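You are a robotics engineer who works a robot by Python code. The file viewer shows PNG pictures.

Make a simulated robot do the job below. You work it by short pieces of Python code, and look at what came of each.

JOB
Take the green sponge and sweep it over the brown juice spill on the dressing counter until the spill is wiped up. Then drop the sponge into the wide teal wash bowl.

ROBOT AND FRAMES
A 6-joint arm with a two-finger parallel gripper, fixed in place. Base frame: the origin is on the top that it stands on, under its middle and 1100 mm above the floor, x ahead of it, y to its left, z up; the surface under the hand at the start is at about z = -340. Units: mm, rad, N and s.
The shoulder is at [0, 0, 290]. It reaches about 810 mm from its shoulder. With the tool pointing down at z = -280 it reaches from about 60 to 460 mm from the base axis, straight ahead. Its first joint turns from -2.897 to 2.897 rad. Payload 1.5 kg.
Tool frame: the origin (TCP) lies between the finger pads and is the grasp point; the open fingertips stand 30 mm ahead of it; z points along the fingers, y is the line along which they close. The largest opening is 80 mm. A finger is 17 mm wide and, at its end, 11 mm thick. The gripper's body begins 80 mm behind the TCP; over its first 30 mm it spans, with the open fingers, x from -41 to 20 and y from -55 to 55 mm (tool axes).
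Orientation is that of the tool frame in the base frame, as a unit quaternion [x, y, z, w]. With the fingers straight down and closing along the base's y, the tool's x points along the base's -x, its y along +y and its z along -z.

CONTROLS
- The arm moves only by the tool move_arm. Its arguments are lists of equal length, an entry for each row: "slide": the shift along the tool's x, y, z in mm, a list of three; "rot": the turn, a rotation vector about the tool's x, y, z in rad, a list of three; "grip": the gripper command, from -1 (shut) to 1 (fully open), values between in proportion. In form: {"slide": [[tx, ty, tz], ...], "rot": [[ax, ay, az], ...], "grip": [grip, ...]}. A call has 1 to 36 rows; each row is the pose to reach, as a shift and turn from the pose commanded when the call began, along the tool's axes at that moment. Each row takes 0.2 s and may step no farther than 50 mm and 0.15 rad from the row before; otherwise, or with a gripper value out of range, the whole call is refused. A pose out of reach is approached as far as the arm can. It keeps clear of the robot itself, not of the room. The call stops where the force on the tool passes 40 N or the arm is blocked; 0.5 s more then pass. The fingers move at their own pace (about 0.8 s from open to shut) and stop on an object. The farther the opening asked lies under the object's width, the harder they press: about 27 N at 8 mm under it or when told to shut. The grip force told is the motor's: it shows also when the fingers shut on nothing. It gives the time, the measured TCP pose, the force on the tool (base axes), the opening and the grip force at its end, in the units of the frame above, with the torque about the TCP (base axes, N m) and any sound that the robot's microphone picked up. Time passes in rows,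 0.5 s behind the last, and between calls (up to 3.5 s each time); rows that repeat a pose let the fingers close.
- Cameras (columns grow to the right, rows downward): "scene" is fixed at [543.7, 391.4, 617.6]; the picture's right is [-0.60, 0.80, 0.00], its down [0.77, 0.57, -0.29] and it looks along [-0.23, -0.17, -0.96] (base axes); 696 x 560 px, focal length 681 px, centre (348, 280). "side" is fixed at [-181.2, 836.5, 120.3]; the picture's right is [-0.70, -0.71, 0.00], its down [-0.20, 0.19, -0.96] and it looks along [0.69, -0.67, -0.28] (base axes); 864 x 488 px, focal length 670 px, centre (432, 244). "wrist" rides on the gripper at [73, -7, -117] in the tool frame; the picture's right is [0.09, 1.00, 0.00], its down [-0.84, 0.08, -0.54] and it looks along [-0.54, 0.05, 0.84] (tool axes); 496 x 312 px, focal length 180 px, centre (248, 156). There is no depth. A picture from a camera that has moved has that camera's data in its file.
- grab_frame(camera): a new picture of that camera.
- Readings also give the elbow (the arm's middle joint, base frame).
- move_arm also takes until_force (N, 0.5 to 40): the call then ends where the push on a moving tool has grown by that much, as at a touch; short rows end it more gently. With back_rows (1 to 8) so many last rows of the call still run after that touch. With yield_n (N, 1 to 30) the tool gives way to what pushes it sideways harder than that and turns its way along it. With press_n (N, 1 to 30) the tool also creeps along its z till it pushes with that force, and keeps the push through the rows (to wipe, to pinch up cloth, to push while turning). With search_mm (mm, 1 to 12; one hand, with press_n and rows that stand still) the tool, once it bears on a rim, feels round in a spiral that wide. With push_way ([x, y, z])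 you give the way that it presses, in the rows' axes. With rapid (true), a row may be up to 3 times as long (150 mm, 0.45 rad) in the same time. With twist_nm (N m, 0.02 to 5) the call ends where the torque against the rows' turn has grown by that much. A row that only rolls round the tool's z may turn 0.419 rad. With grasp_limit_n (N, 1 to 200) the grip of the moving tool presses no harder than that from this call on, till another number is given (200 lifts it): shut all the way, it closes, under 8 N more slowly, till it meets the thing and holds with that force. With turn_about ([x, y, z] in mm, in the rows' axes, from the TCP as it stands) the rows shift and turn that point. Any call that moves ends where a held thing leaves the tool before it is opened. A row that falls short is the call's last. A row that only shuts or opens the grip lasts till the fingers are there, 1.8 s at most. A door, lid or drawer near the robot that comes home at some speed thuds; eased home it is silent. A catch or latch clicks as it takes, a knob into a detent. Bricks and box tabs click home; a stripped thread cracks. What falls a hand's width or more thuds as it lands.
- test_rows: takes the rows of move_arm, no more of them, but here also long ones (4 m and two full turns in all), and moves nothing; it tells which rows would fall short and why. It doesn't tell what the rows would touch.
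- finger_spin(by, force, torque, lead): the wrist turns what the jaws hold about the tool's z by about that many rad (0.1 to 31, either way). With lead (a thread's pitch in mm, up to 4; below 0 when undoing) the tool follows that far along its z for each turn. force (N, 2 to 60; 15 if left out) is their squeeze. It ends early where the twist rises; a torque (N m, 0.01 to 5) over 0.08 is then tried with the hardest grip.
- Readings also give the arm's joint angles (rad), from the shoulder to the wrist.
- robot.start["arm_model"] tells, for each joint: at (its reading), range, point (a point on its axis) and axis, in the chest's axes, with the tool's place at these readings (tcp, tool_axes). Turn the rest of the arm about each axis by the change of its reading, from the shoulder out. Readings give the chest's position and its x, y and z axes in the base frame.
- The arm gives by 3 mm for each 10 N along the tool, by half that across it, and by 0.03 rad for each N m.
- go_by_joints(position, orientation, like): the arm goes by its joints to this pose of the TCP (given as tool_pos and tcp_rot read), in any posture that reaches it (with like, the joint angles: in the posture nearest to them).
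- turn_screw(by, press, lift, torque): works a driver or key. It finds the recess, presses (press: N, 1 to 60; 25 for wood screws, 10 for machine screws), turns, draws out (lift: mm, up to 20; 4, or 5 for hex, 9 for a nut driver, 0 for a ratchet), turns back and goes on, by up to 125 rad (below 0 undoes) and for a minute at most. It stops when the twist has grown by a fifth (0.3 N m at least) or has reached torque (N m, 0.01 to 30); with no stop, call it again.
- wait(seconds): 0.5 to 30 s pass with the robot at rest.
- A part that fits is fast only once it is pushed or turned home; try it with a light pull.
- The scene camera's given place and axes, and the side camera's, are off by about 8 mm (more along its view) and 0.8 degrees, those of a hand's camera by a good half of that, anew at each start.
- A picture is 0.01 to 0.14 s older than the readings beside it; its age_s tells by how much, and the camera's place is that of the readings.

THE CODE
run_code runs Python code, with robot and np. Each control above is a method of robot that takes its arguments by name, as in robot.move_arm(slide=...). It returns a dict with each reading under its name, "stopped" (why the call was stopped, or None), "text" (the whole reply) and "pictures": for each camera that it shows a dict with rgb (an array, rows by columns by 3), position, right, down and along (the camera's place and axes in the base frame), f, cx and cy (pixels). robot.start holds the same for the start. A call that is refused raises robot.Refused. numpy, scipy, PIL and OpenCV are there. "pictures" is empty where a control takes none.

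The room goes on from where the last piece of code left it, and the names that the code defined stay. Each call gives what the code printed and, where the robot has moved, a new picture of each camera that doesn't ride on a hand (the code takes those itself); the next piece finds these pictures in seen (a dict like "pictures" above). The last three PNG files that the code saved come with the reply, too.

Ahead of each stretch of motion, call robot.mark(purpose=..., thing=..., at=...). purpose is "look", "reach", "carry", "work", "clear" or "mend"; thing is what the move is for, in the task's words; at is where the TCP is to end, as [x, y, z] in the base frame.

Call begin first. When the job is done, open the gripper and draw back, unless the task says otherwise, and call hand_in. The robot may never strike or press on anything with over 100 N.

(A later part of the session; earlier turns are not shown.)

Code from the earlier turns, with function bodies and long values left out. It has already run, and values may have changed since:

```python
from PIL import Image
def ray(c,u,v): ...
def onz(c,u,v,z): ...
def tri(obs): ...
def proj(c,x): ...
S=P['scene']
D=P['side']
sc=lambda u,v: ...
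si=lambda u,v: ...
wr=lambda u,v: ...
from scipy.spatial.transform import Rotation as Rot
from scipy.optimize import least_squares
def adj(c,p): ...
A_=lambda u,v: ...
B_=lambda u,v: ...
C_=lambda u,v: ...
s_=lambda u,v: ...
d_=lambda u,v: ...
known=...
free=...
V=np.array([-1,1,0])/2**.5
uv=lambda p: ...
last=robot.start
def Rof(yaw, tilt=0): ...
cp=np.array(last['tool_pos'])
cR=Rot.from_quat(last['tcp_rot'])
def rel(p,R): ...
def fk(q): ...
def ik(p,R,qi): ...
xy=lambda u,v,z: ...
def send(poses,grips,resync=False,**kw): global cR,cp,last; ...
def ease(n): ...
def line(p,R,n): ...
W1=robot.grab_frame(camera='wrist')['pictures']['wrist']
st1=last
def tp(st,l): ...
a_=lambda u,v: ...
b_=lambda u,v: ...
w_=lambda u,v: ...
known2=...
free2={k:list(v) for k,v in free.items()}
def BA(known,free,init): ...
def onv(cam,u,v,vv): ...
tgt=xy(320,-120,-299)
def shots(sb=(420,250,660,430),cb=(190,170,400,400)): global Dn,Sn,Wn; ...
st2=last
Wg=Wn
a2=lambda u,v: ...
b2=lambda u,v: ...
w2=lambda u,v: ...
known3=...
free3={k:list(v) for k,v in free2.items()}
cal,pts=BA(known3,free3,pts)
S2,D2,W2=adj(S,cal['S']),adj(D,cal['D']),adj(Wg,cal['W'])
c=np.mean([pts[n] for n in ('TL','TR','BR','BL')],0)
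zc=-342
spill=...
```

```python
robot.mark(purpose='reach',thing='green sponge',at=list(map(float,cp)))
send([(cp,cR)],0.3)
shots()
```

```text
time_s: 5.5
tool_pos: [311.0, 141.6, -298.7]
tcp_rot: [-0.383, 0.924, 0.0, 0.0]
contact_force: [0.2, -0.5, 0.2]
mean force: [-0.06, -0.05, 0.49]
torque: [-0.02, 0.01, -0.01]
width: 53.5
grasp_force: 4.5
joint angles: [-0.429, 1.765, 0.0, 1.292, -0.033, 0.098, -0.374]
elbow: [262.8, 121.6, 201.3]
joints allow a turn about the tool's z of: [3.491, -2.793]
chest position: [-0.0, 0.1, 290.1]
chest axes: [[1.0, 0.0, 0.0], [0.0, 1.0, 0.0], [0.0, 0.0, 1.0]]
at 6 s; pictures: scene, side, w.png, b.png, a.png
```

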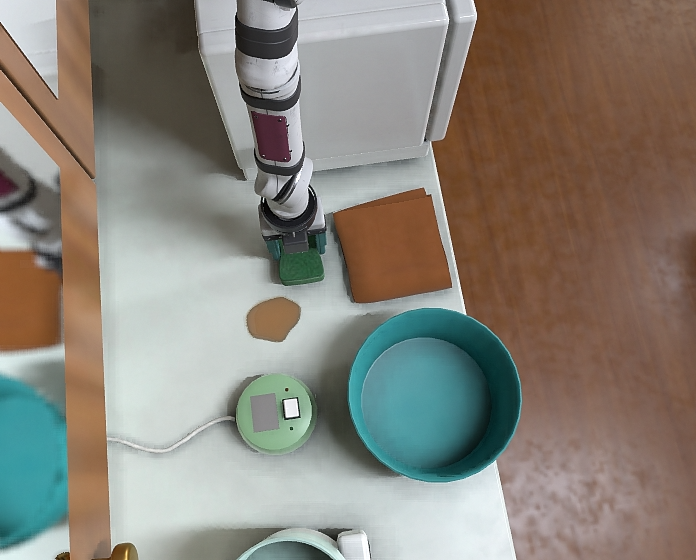

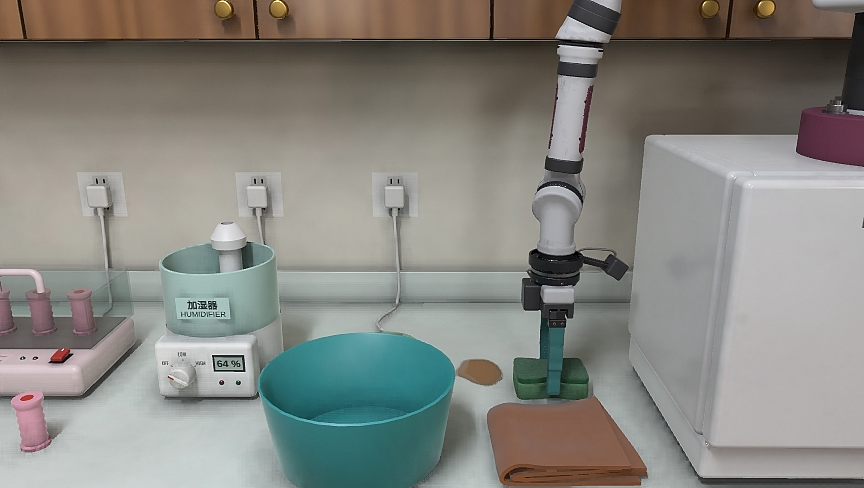

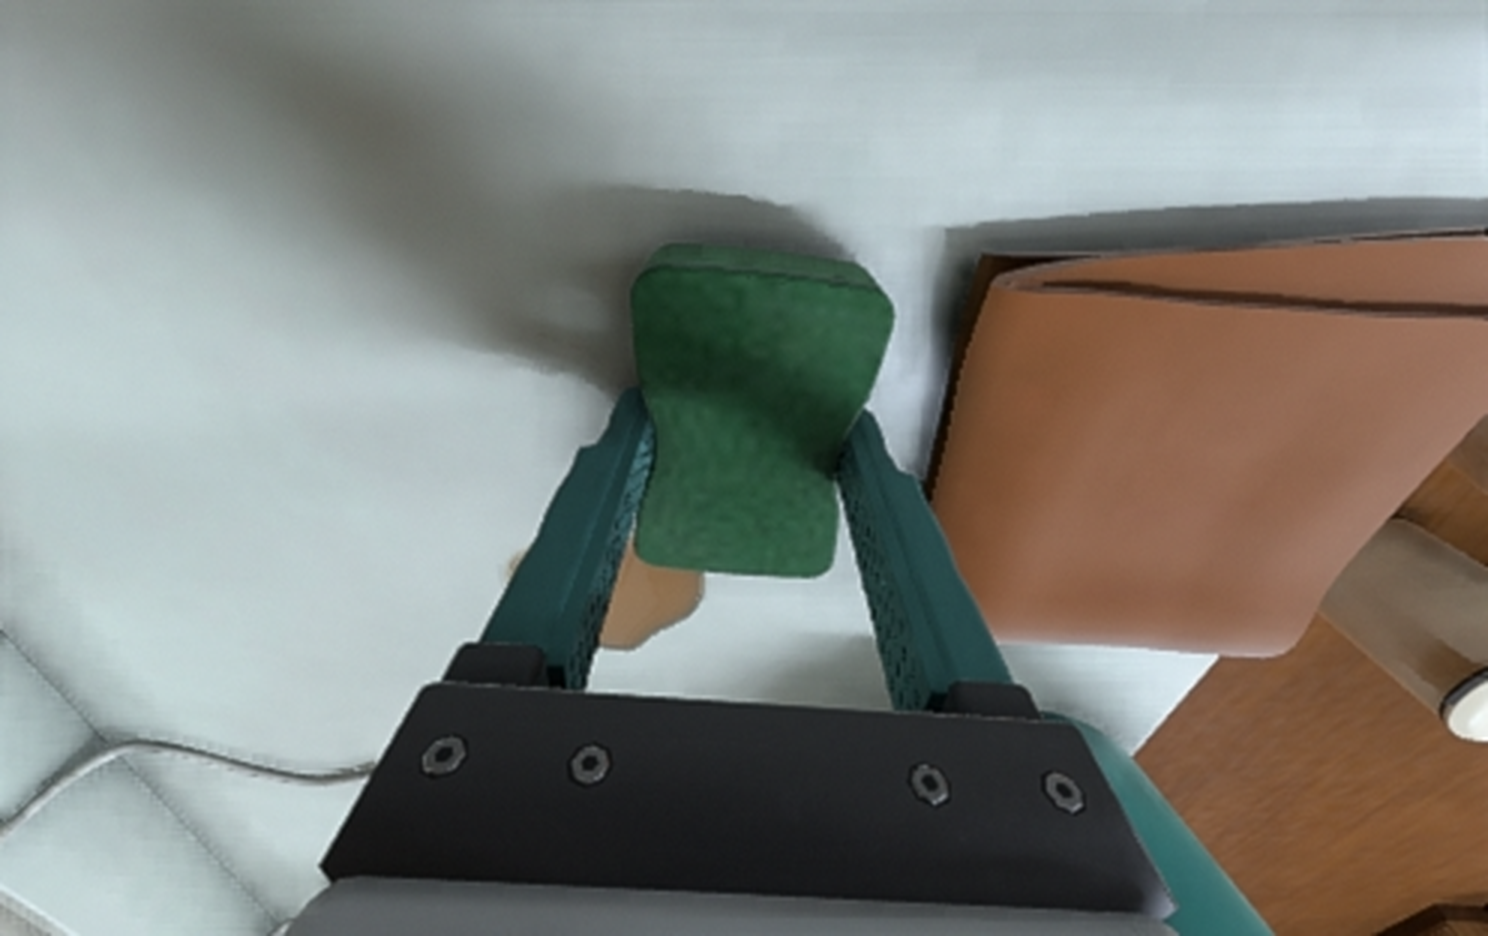

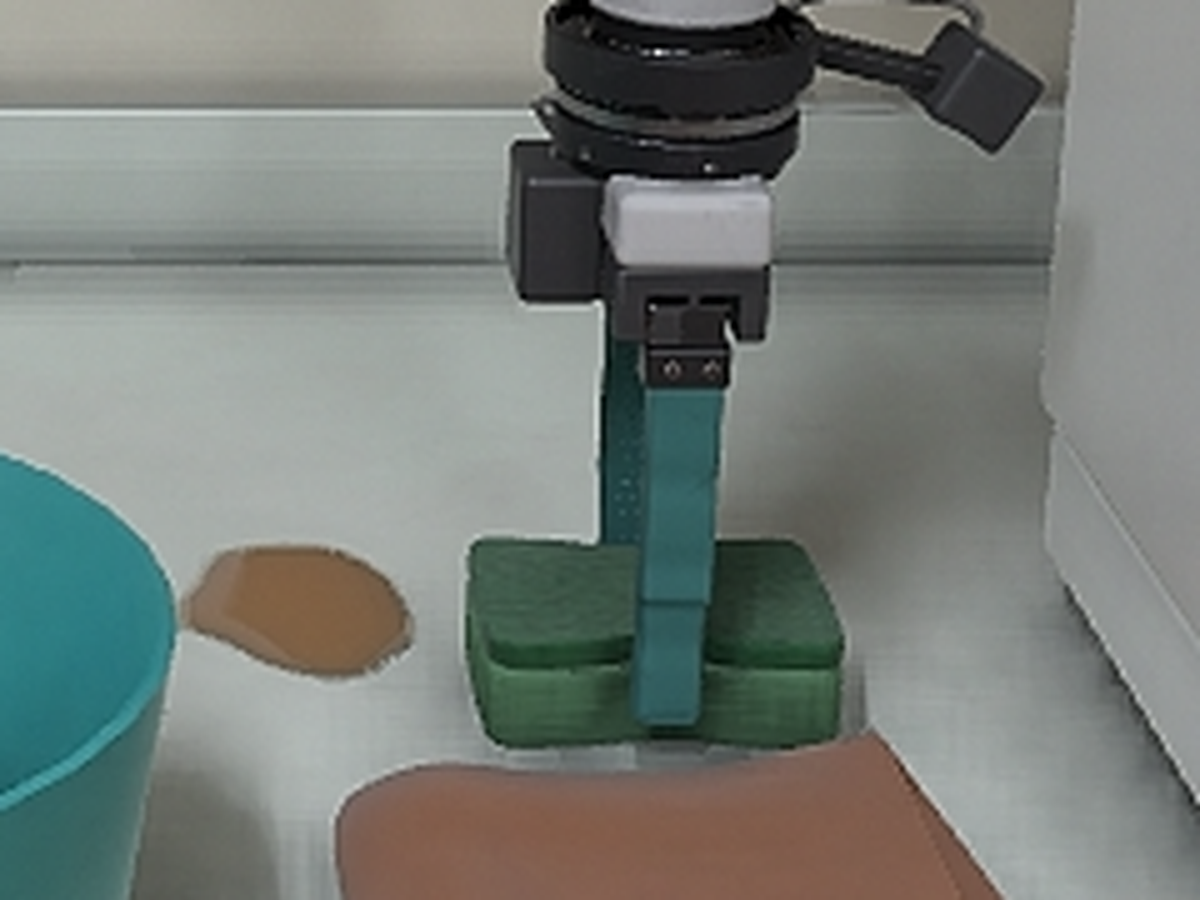

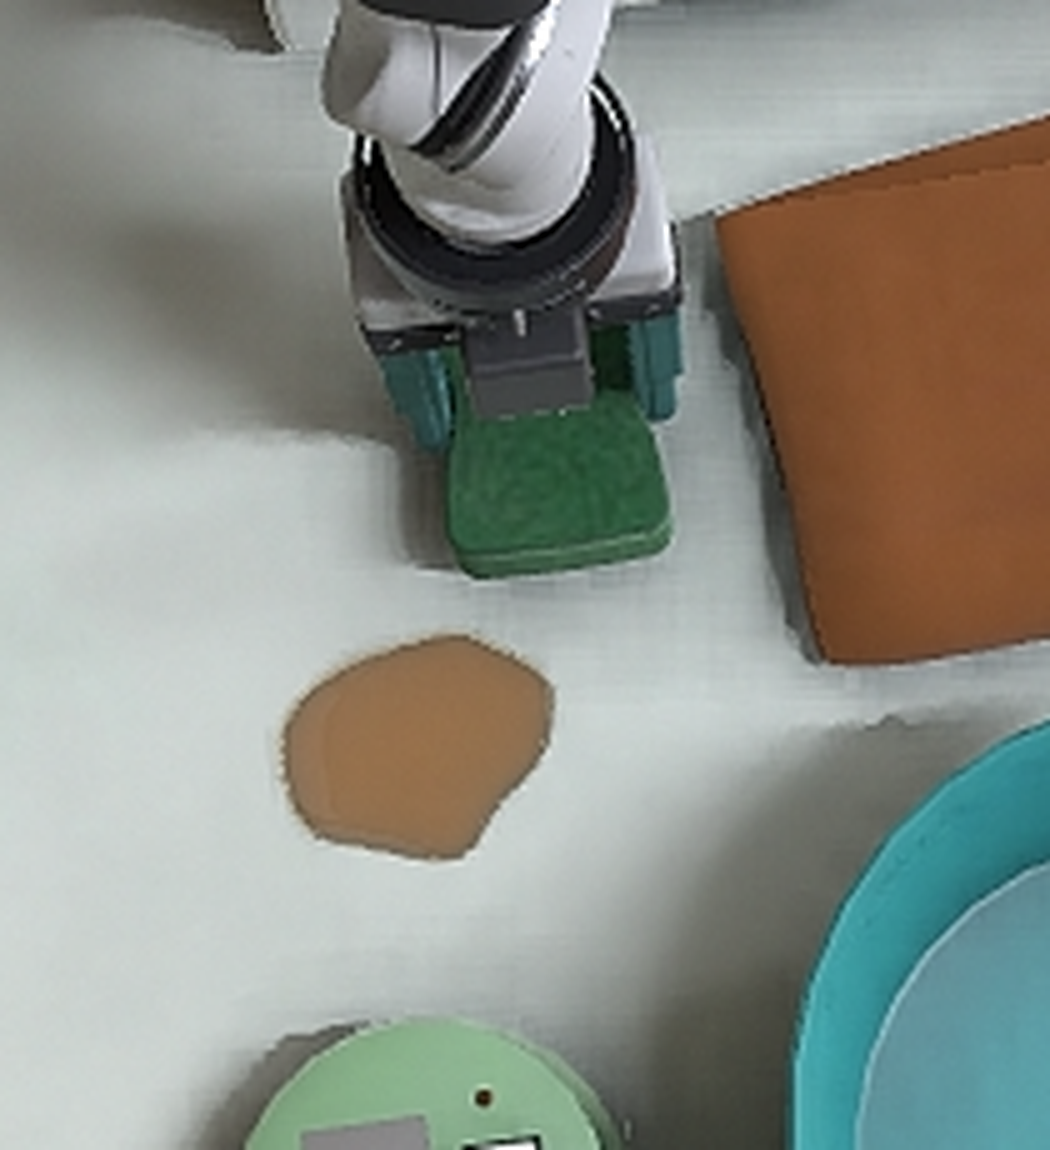

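```python
G=-0.05
p0=cp.copy();p1=xy(415,-103,-301)
robot.mark(purpose='carry',thing='green sponge',at=list(map(float,p1)))
ss=[0,0.04,0.18,0.42,0.68,0.88,0.98,1,1]
hz=[0,7,15,19,19,15,9,3,0]
send([(p0+(p1-p0)*s+[0,0,h],Rof(45)) for s,h in zip(ss,hz)],G)
shots(sb=(400,250,640,430))
```

```text
time_s: 8.1
tool_pos: [365.9, 218.7, -301.0]
tcp_rot: [-0.383, 0.924, 0.002, -0.001]
contact_force: [-1.2, -0.8, 3.2]
torque: [-0.01, 0.02, -0.02]
width: 40.4
grasp_force: 7.2
joint angles: [-0.539, 1.915, 0.0, 0.752, -0.133, 0.55, -0.394]
elbow: [235.1, 139.0, 161.8]
joints allow a turn about the tool's z of: [3.316, -2.618]
chest position: [-0.0, 0.1, 290.1]
chest axes: [[1.0, 0.0, 0.0], [0.0, 1.0, 0.0], [0.0, 0.0, 1.0]]
at 8 s; pictures: scene, side, w.png, b.png, a.png
```

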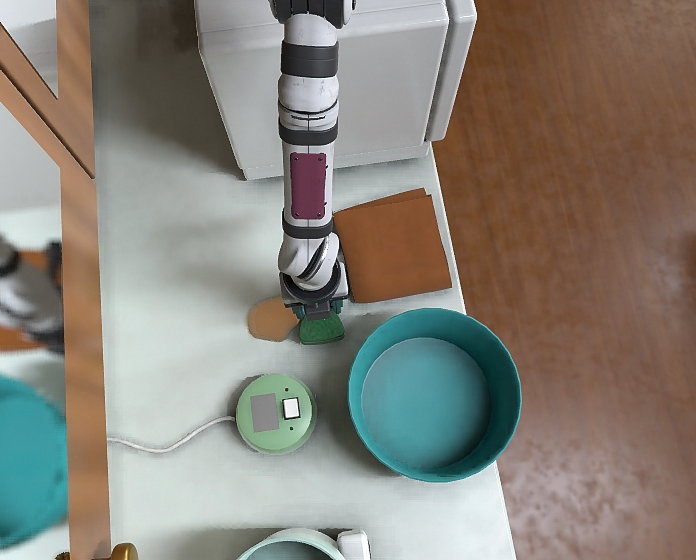

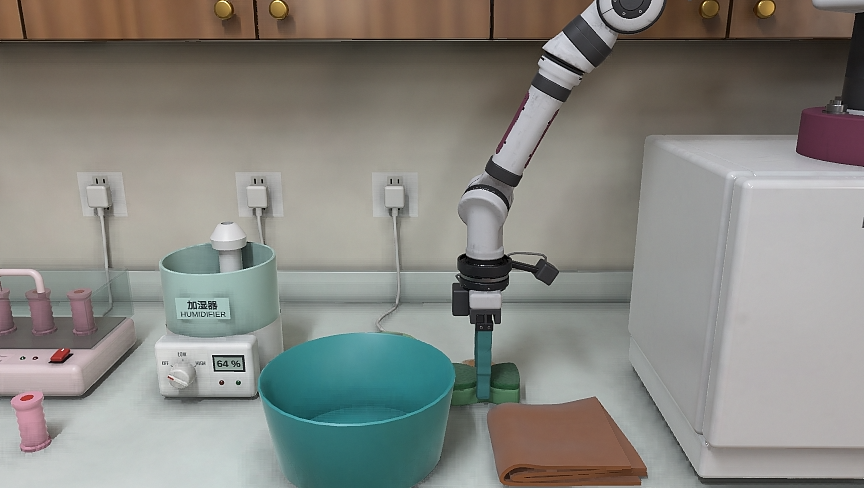

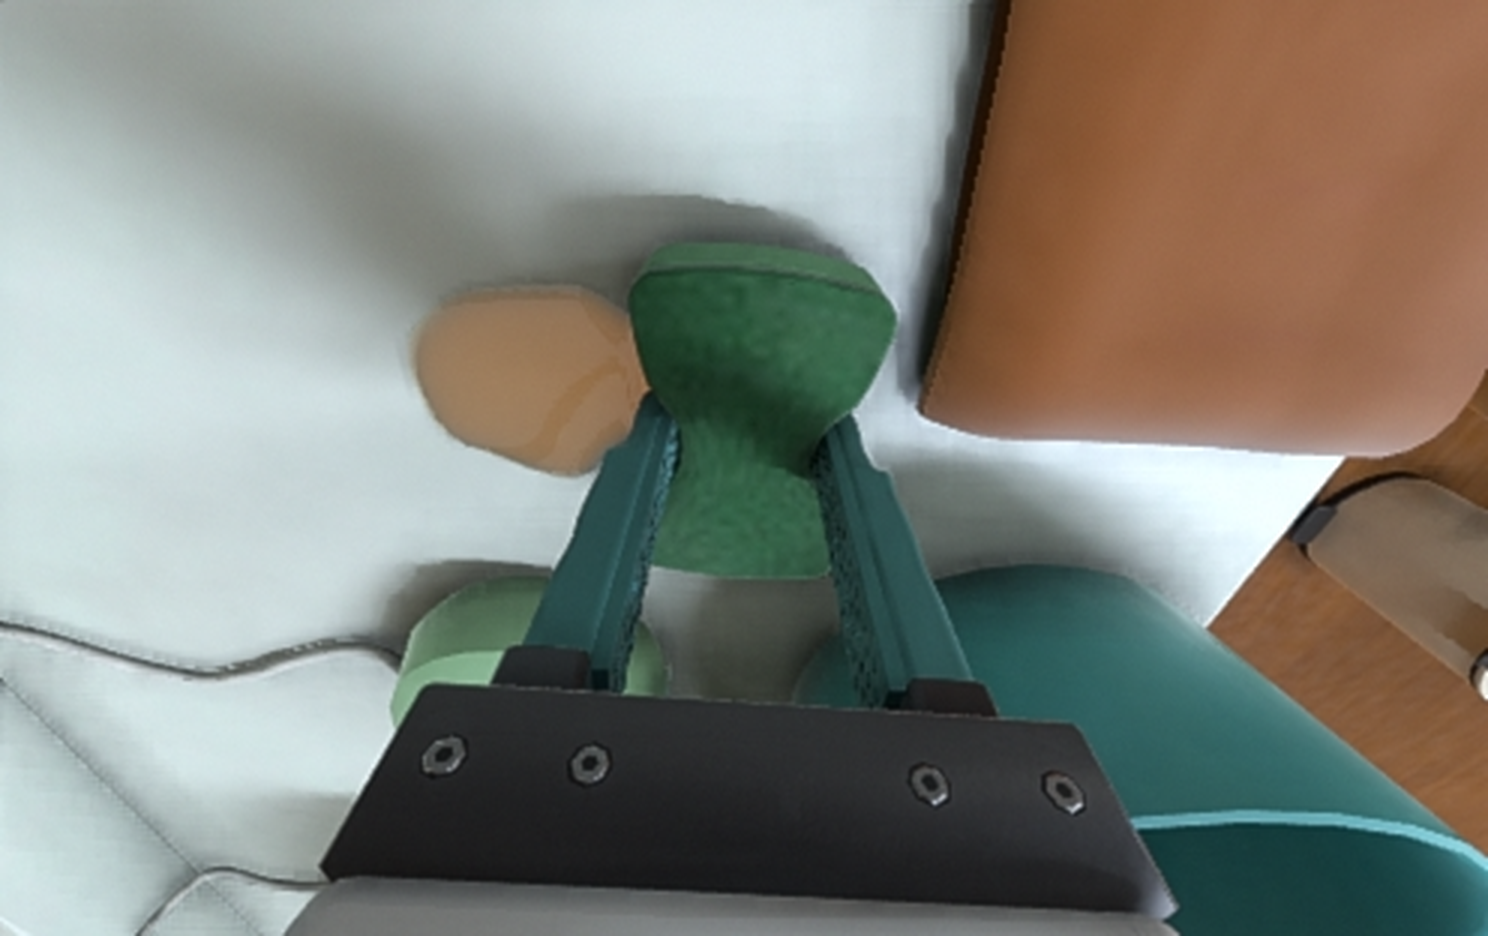

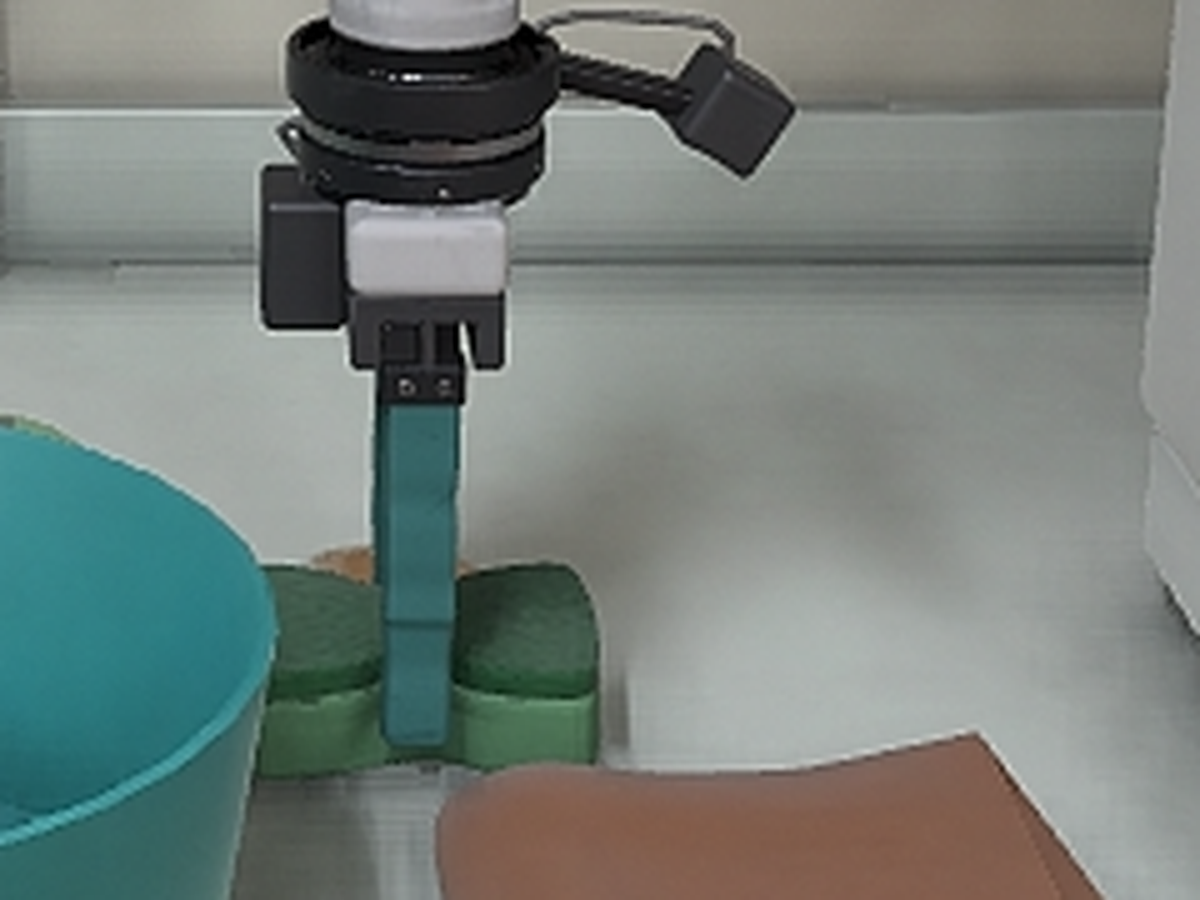

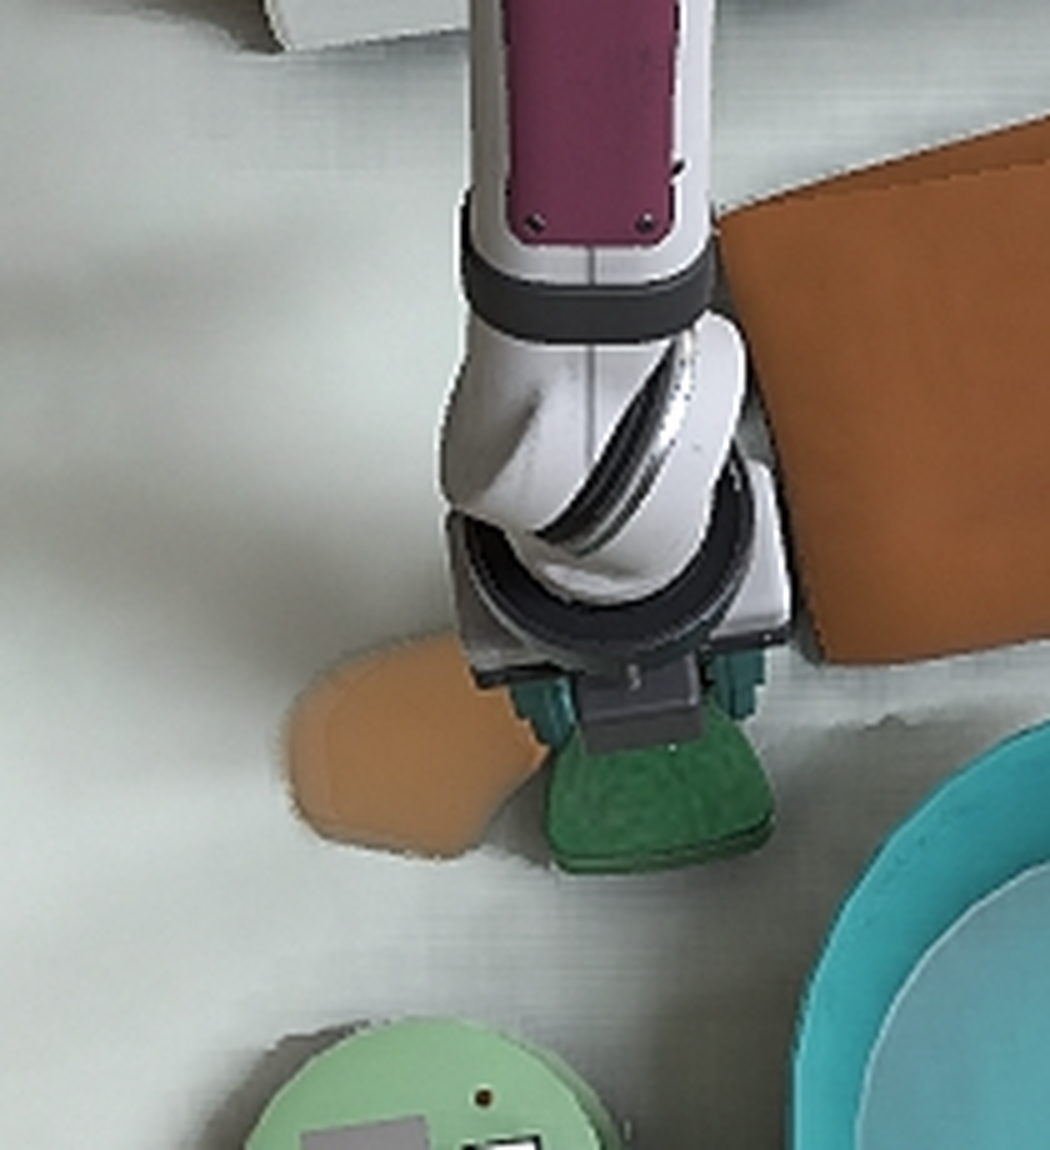

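```python
def pol(r,az,z): return np.array([r*np.cos(np.radians(az)),r*np.sin(np.radians(az)),z])
AZ=[12.5,18,22,25,28,31.06];RR=[443,444,444,442,436,427.6];YW=[22,28,33,37,41,45]
def arc(az,z): return pol(np.interp(az,AZ,RR),az,z),Rof(np.interp(az,AZ,YW))
poses=[arc(31.06+(12.5-31.06)*s,-302.3) for s in ease(16)]
robot.mark(purpose='work',thing='brown juice spill',at=list(map(float,poses[-1][0])))
send(poses,G)
shots(sb=(400,250,640,430))
```

```text
time_s: 11.6
tool_pos: [431.9, 97.9, -301.9]
tcp_rot: [-0.192, 0.981, 0.002, 0.004]
contact_force: [-0.3, 2.5, 4.1]
torque: [0.13, 0.03, -0.02]
width: 40.7
grasp_force: 7.6
joint angles: [-0.216, 1.993, 0.0, 0.559, -0.166, 0.677, -0.349]
elbow: [258.6, 56.9, 138.5]
joints allow a turn about the tool's z of: [3.316, -2.618]
chest position: [-0.0, 0.1, 290.1]
chest axes: [[1.0, 0.0, 0.0], [0.0, 1.0, 0.0], [0.0, 0.0, 1.0]]
at 12 s; pictures: scene, side, w.png, b.png, a.png
```

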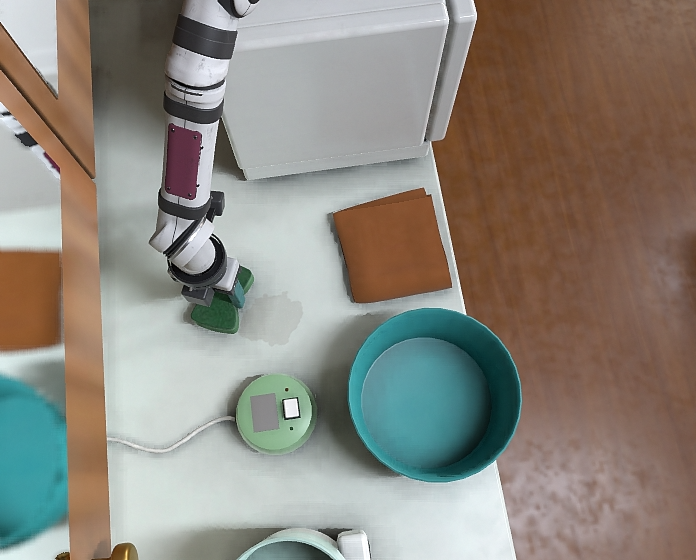

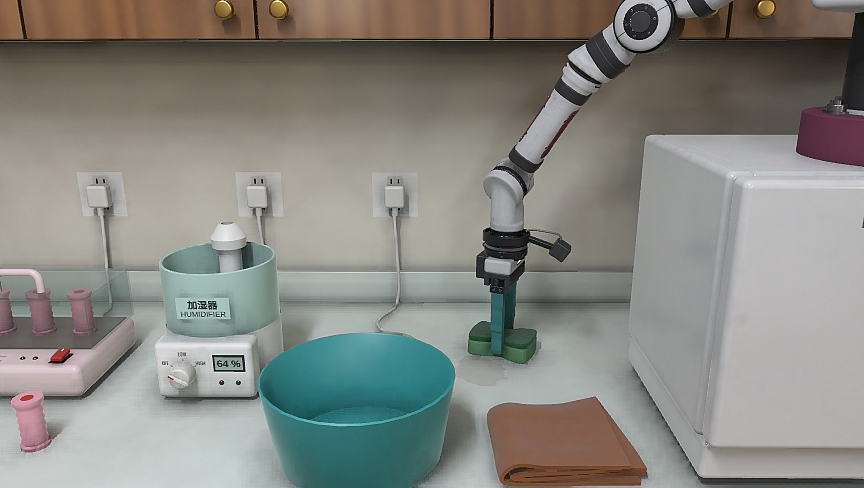

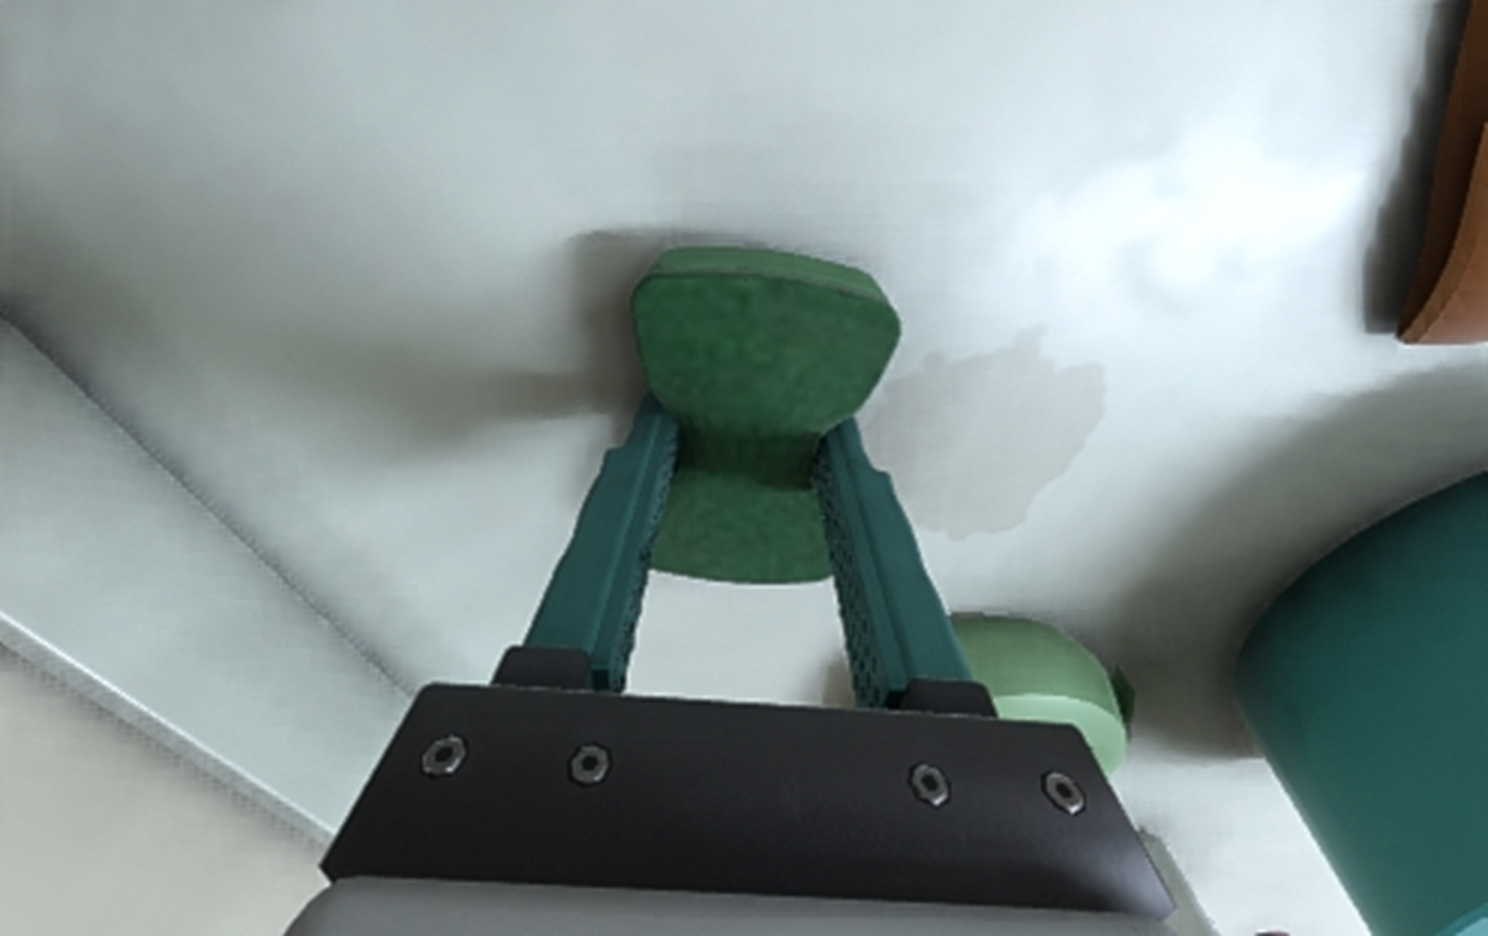

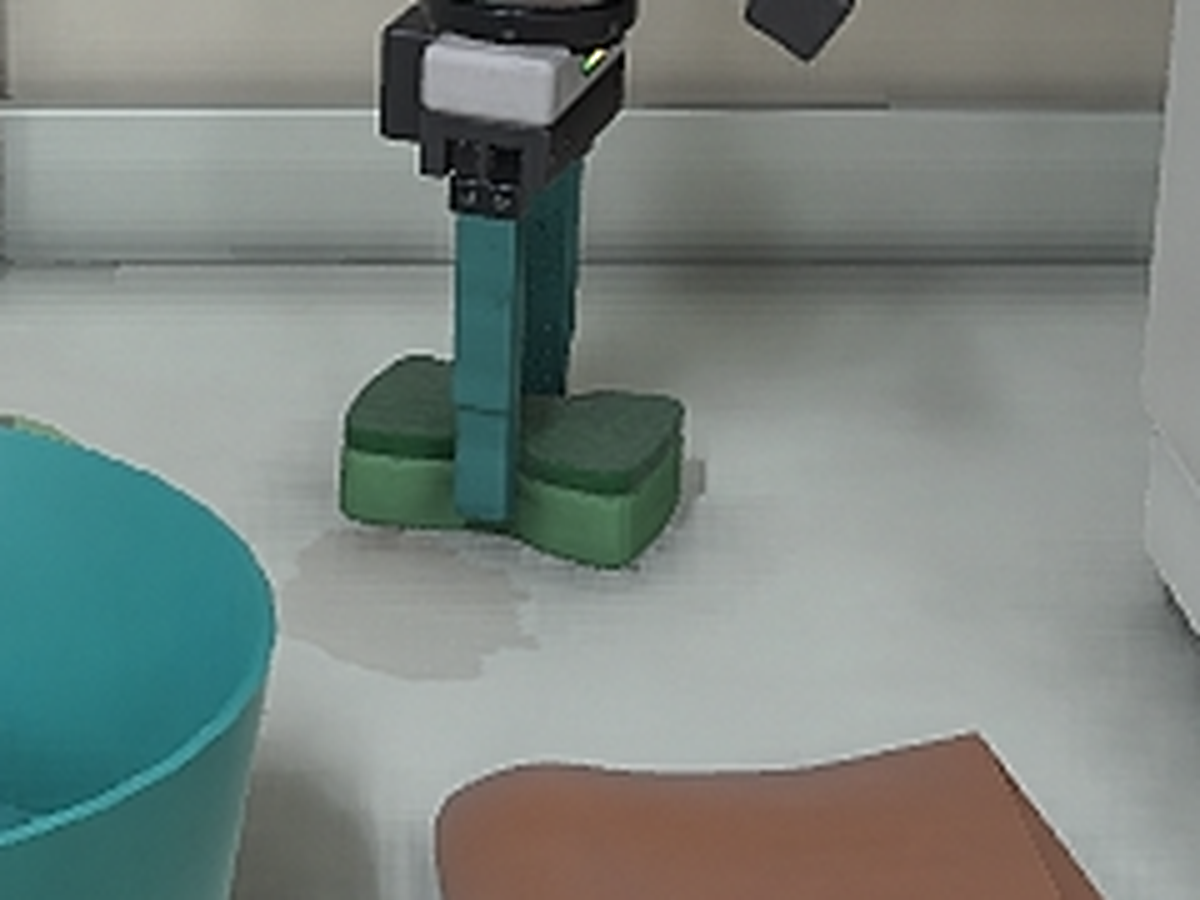

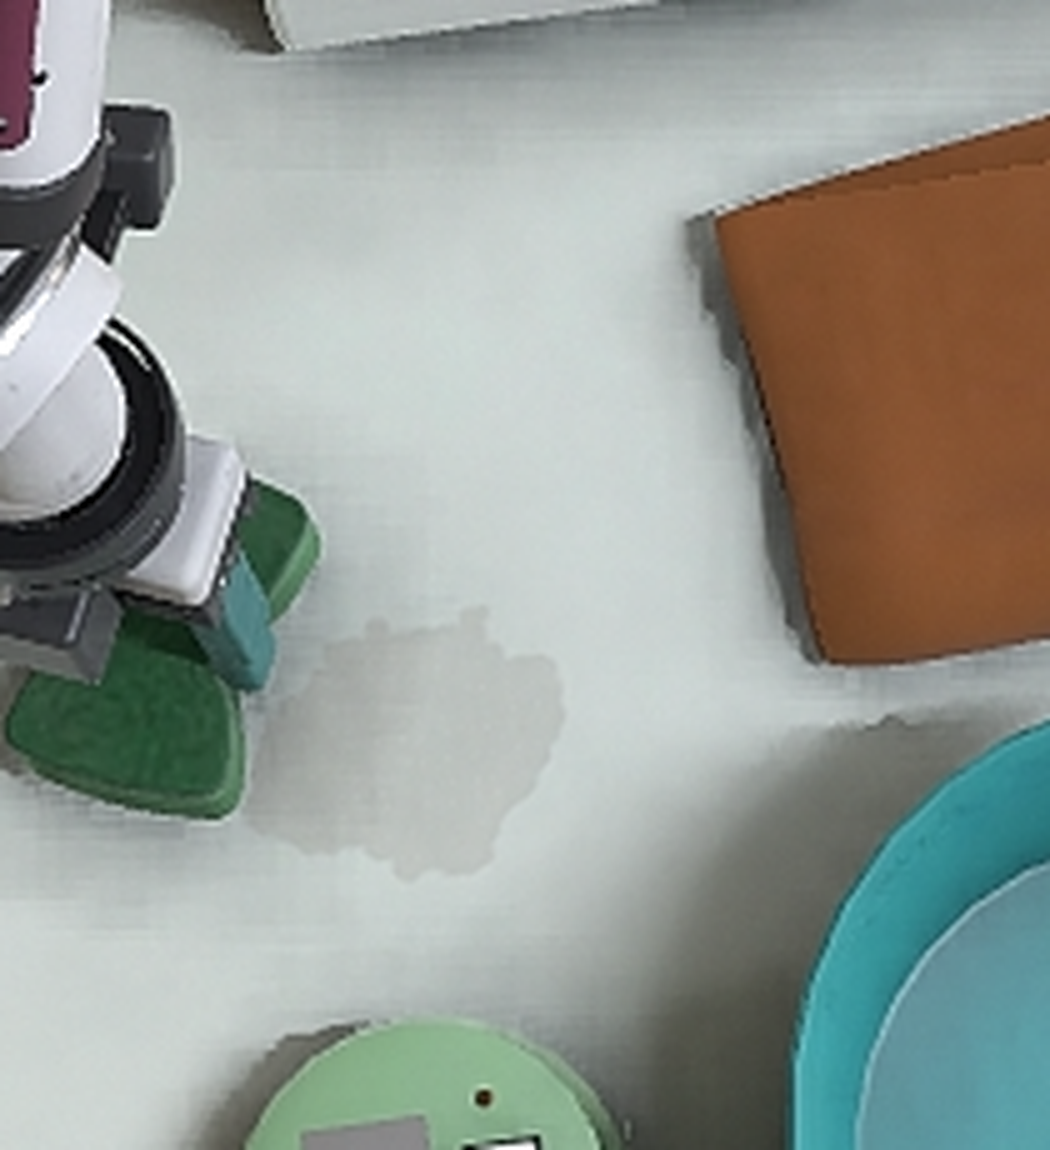

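```python
S_pass1=Sn['rgb'].copy()
for u,v in [(375,620),(478,607),(555,660),(563,720),(490,865),(410,880),(300,850),(250,828)]:
    p=onz(S2,190+u/5,170+v/5,-341);print(uv(p),np.hypot(*p[:2]).round(1),np.degrees(np.arctan2(p[1],p[0])).round(1))
AZ=[12.5,18,22,25,28,32.2];RR=[443,445,445,444,439,431];YW=[22,27,31,35,40,46]
poses=[arc(12.5+(32.2-12.5)*s,-302.8) for s in ease(17)]
robot.mark(purpose='work',thing='brown juice spill',at=list(map(float,poses[-1][0])))
send(poses,G)
shots(sb=(400,250,640,430),cb=(170,190,380,400))
```

```text
[ 373.3 -178.2 -341. ] 413.7 19.5
[ 373.9 -148.1 -341. ] 402.2 23.4
[ 393.2 -128.  -341. ] 413.5 27.0
[ 411.3 -128.1 -341. ] 430.8 27.7
[ 450.4 -154.3 -341. ] 476.1 26.1
[ 451.3 -177.4 -341. ] 484.9 23.5
[ 437.9 -207.4 -341. ] 484.5 19.7
[ 429.3 -220.9 -341. ] 482.8 17.8
time_s: 15.3
tool_pos: [366.2, 228.7, -301.3]
tcp_rot: [-0.39, 0.921, -0.003, 0.002]
contact_force: [1.1, -1.5, 3.5]
torque: [-0.05, -0.1, 0.0]
width: 40.7
grasp_force: 7.5
joint angles: [-0.562, 1.941, 0.0, 0.693, -0.162, 0.583, -0.374]
elbow: [227.3, 142.5, 154.2]
joints allow a turn about the tool's z of: [3.316, -2.618]
chest position: [-0.0, 0.1, 290.1]
chest axes: [[1.0, 0.0, 0.0001], [0.0, 1.0, 0.0], [-0.0001, 0.0, 1.0]]
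at 15 s; pictures: scene, side, w.png, b.png, a.png
```

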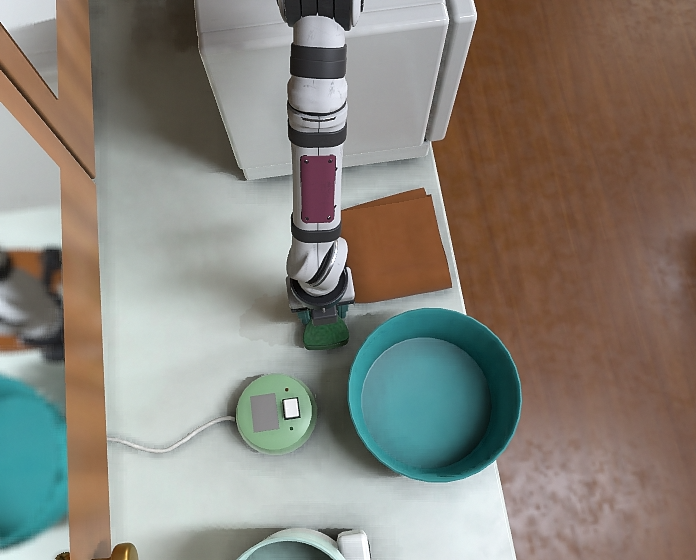

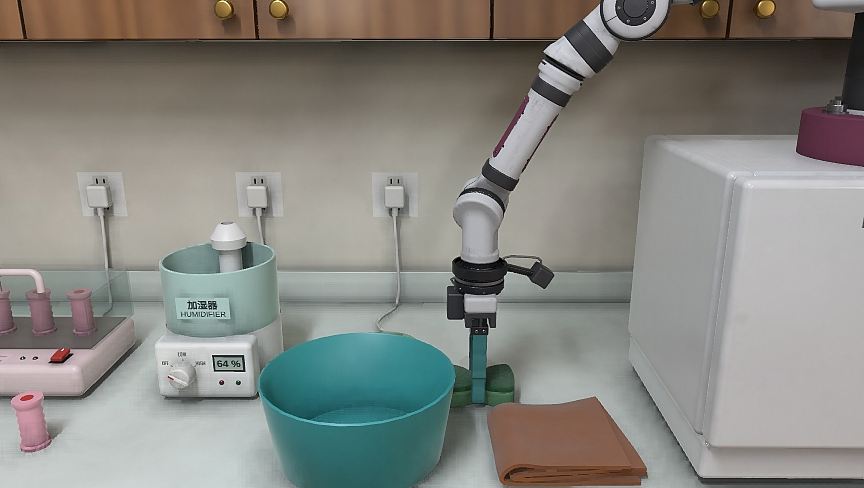

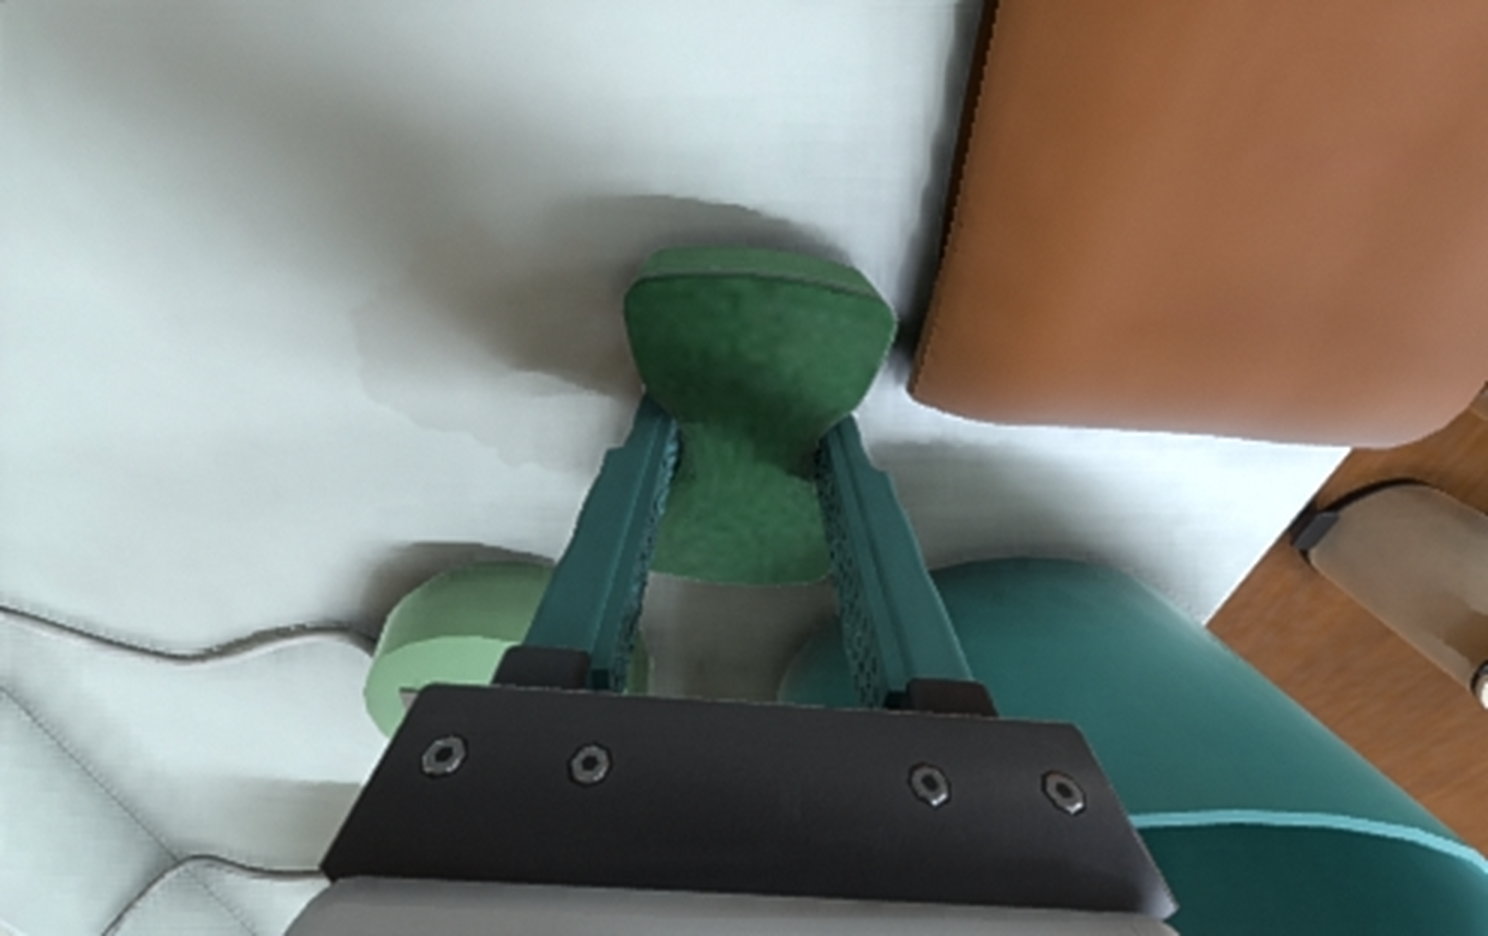

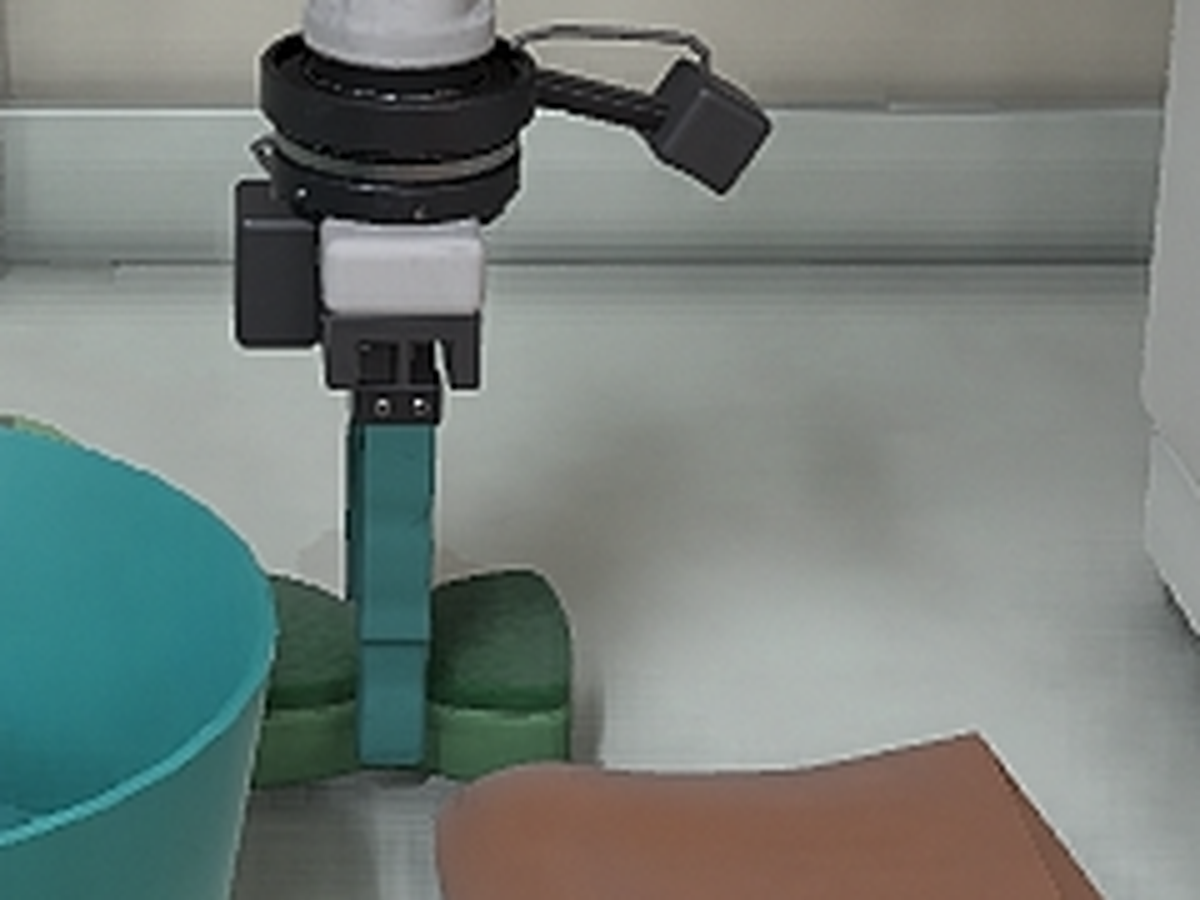

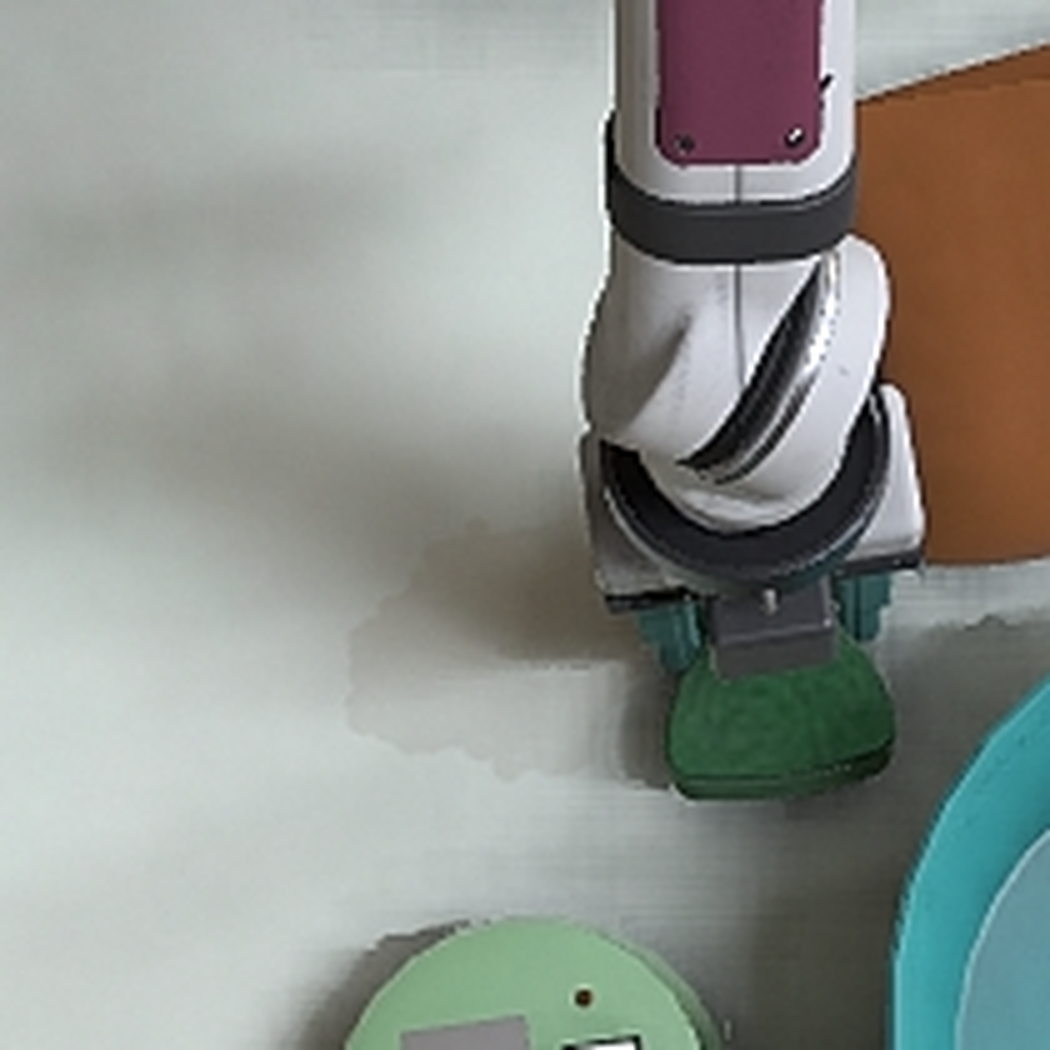

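```python
import cv2
S_pass2=Sn['rgb'].copy()
def chroma(im):
    a=cv2.GaussianBlur(im.astype(np.float32),(0,0),1.0);return (a[...,0]-a[...,1])/a[...,1]*100
def stat(im):
    a=im.astype(float)
    i=a[326:334,245:255].mean((0,1));o=a[342:350,238:248].mean((0,1));return i,o,np.round((i/o-1)*100,1)
for im in (S['rgb'],S_pass1,S_pass2): print(stat(im))
def panel(ims):
    t=[np.clip((chroma(im)[260:380,190:350]+8)*25,0,255).astype(np.uint8) for im in ims]
    Image.fromarray(np.hstack(t)).resize((160*len(t)*4,480),Image.BICUBIC).save('p.png')
panel([S_pass1,S_pass2])
```

```text
(array([157.5, 142.9, 122.6]), array([203.2, 211.3, 207.8]), array([-22.5, -32.4, -41. ]))
(array([165.2, 170.3, 166.2]), array([188.4, 197.4, 194.6]), array([-12.3, -13.8, -14.6]))
(array([178.4, 183.2, 178.8]), array([192.9, 201.2, 197.8]), array([-7.5, -8.9, -9.7]))
at 15 s; pictures: p.png
```

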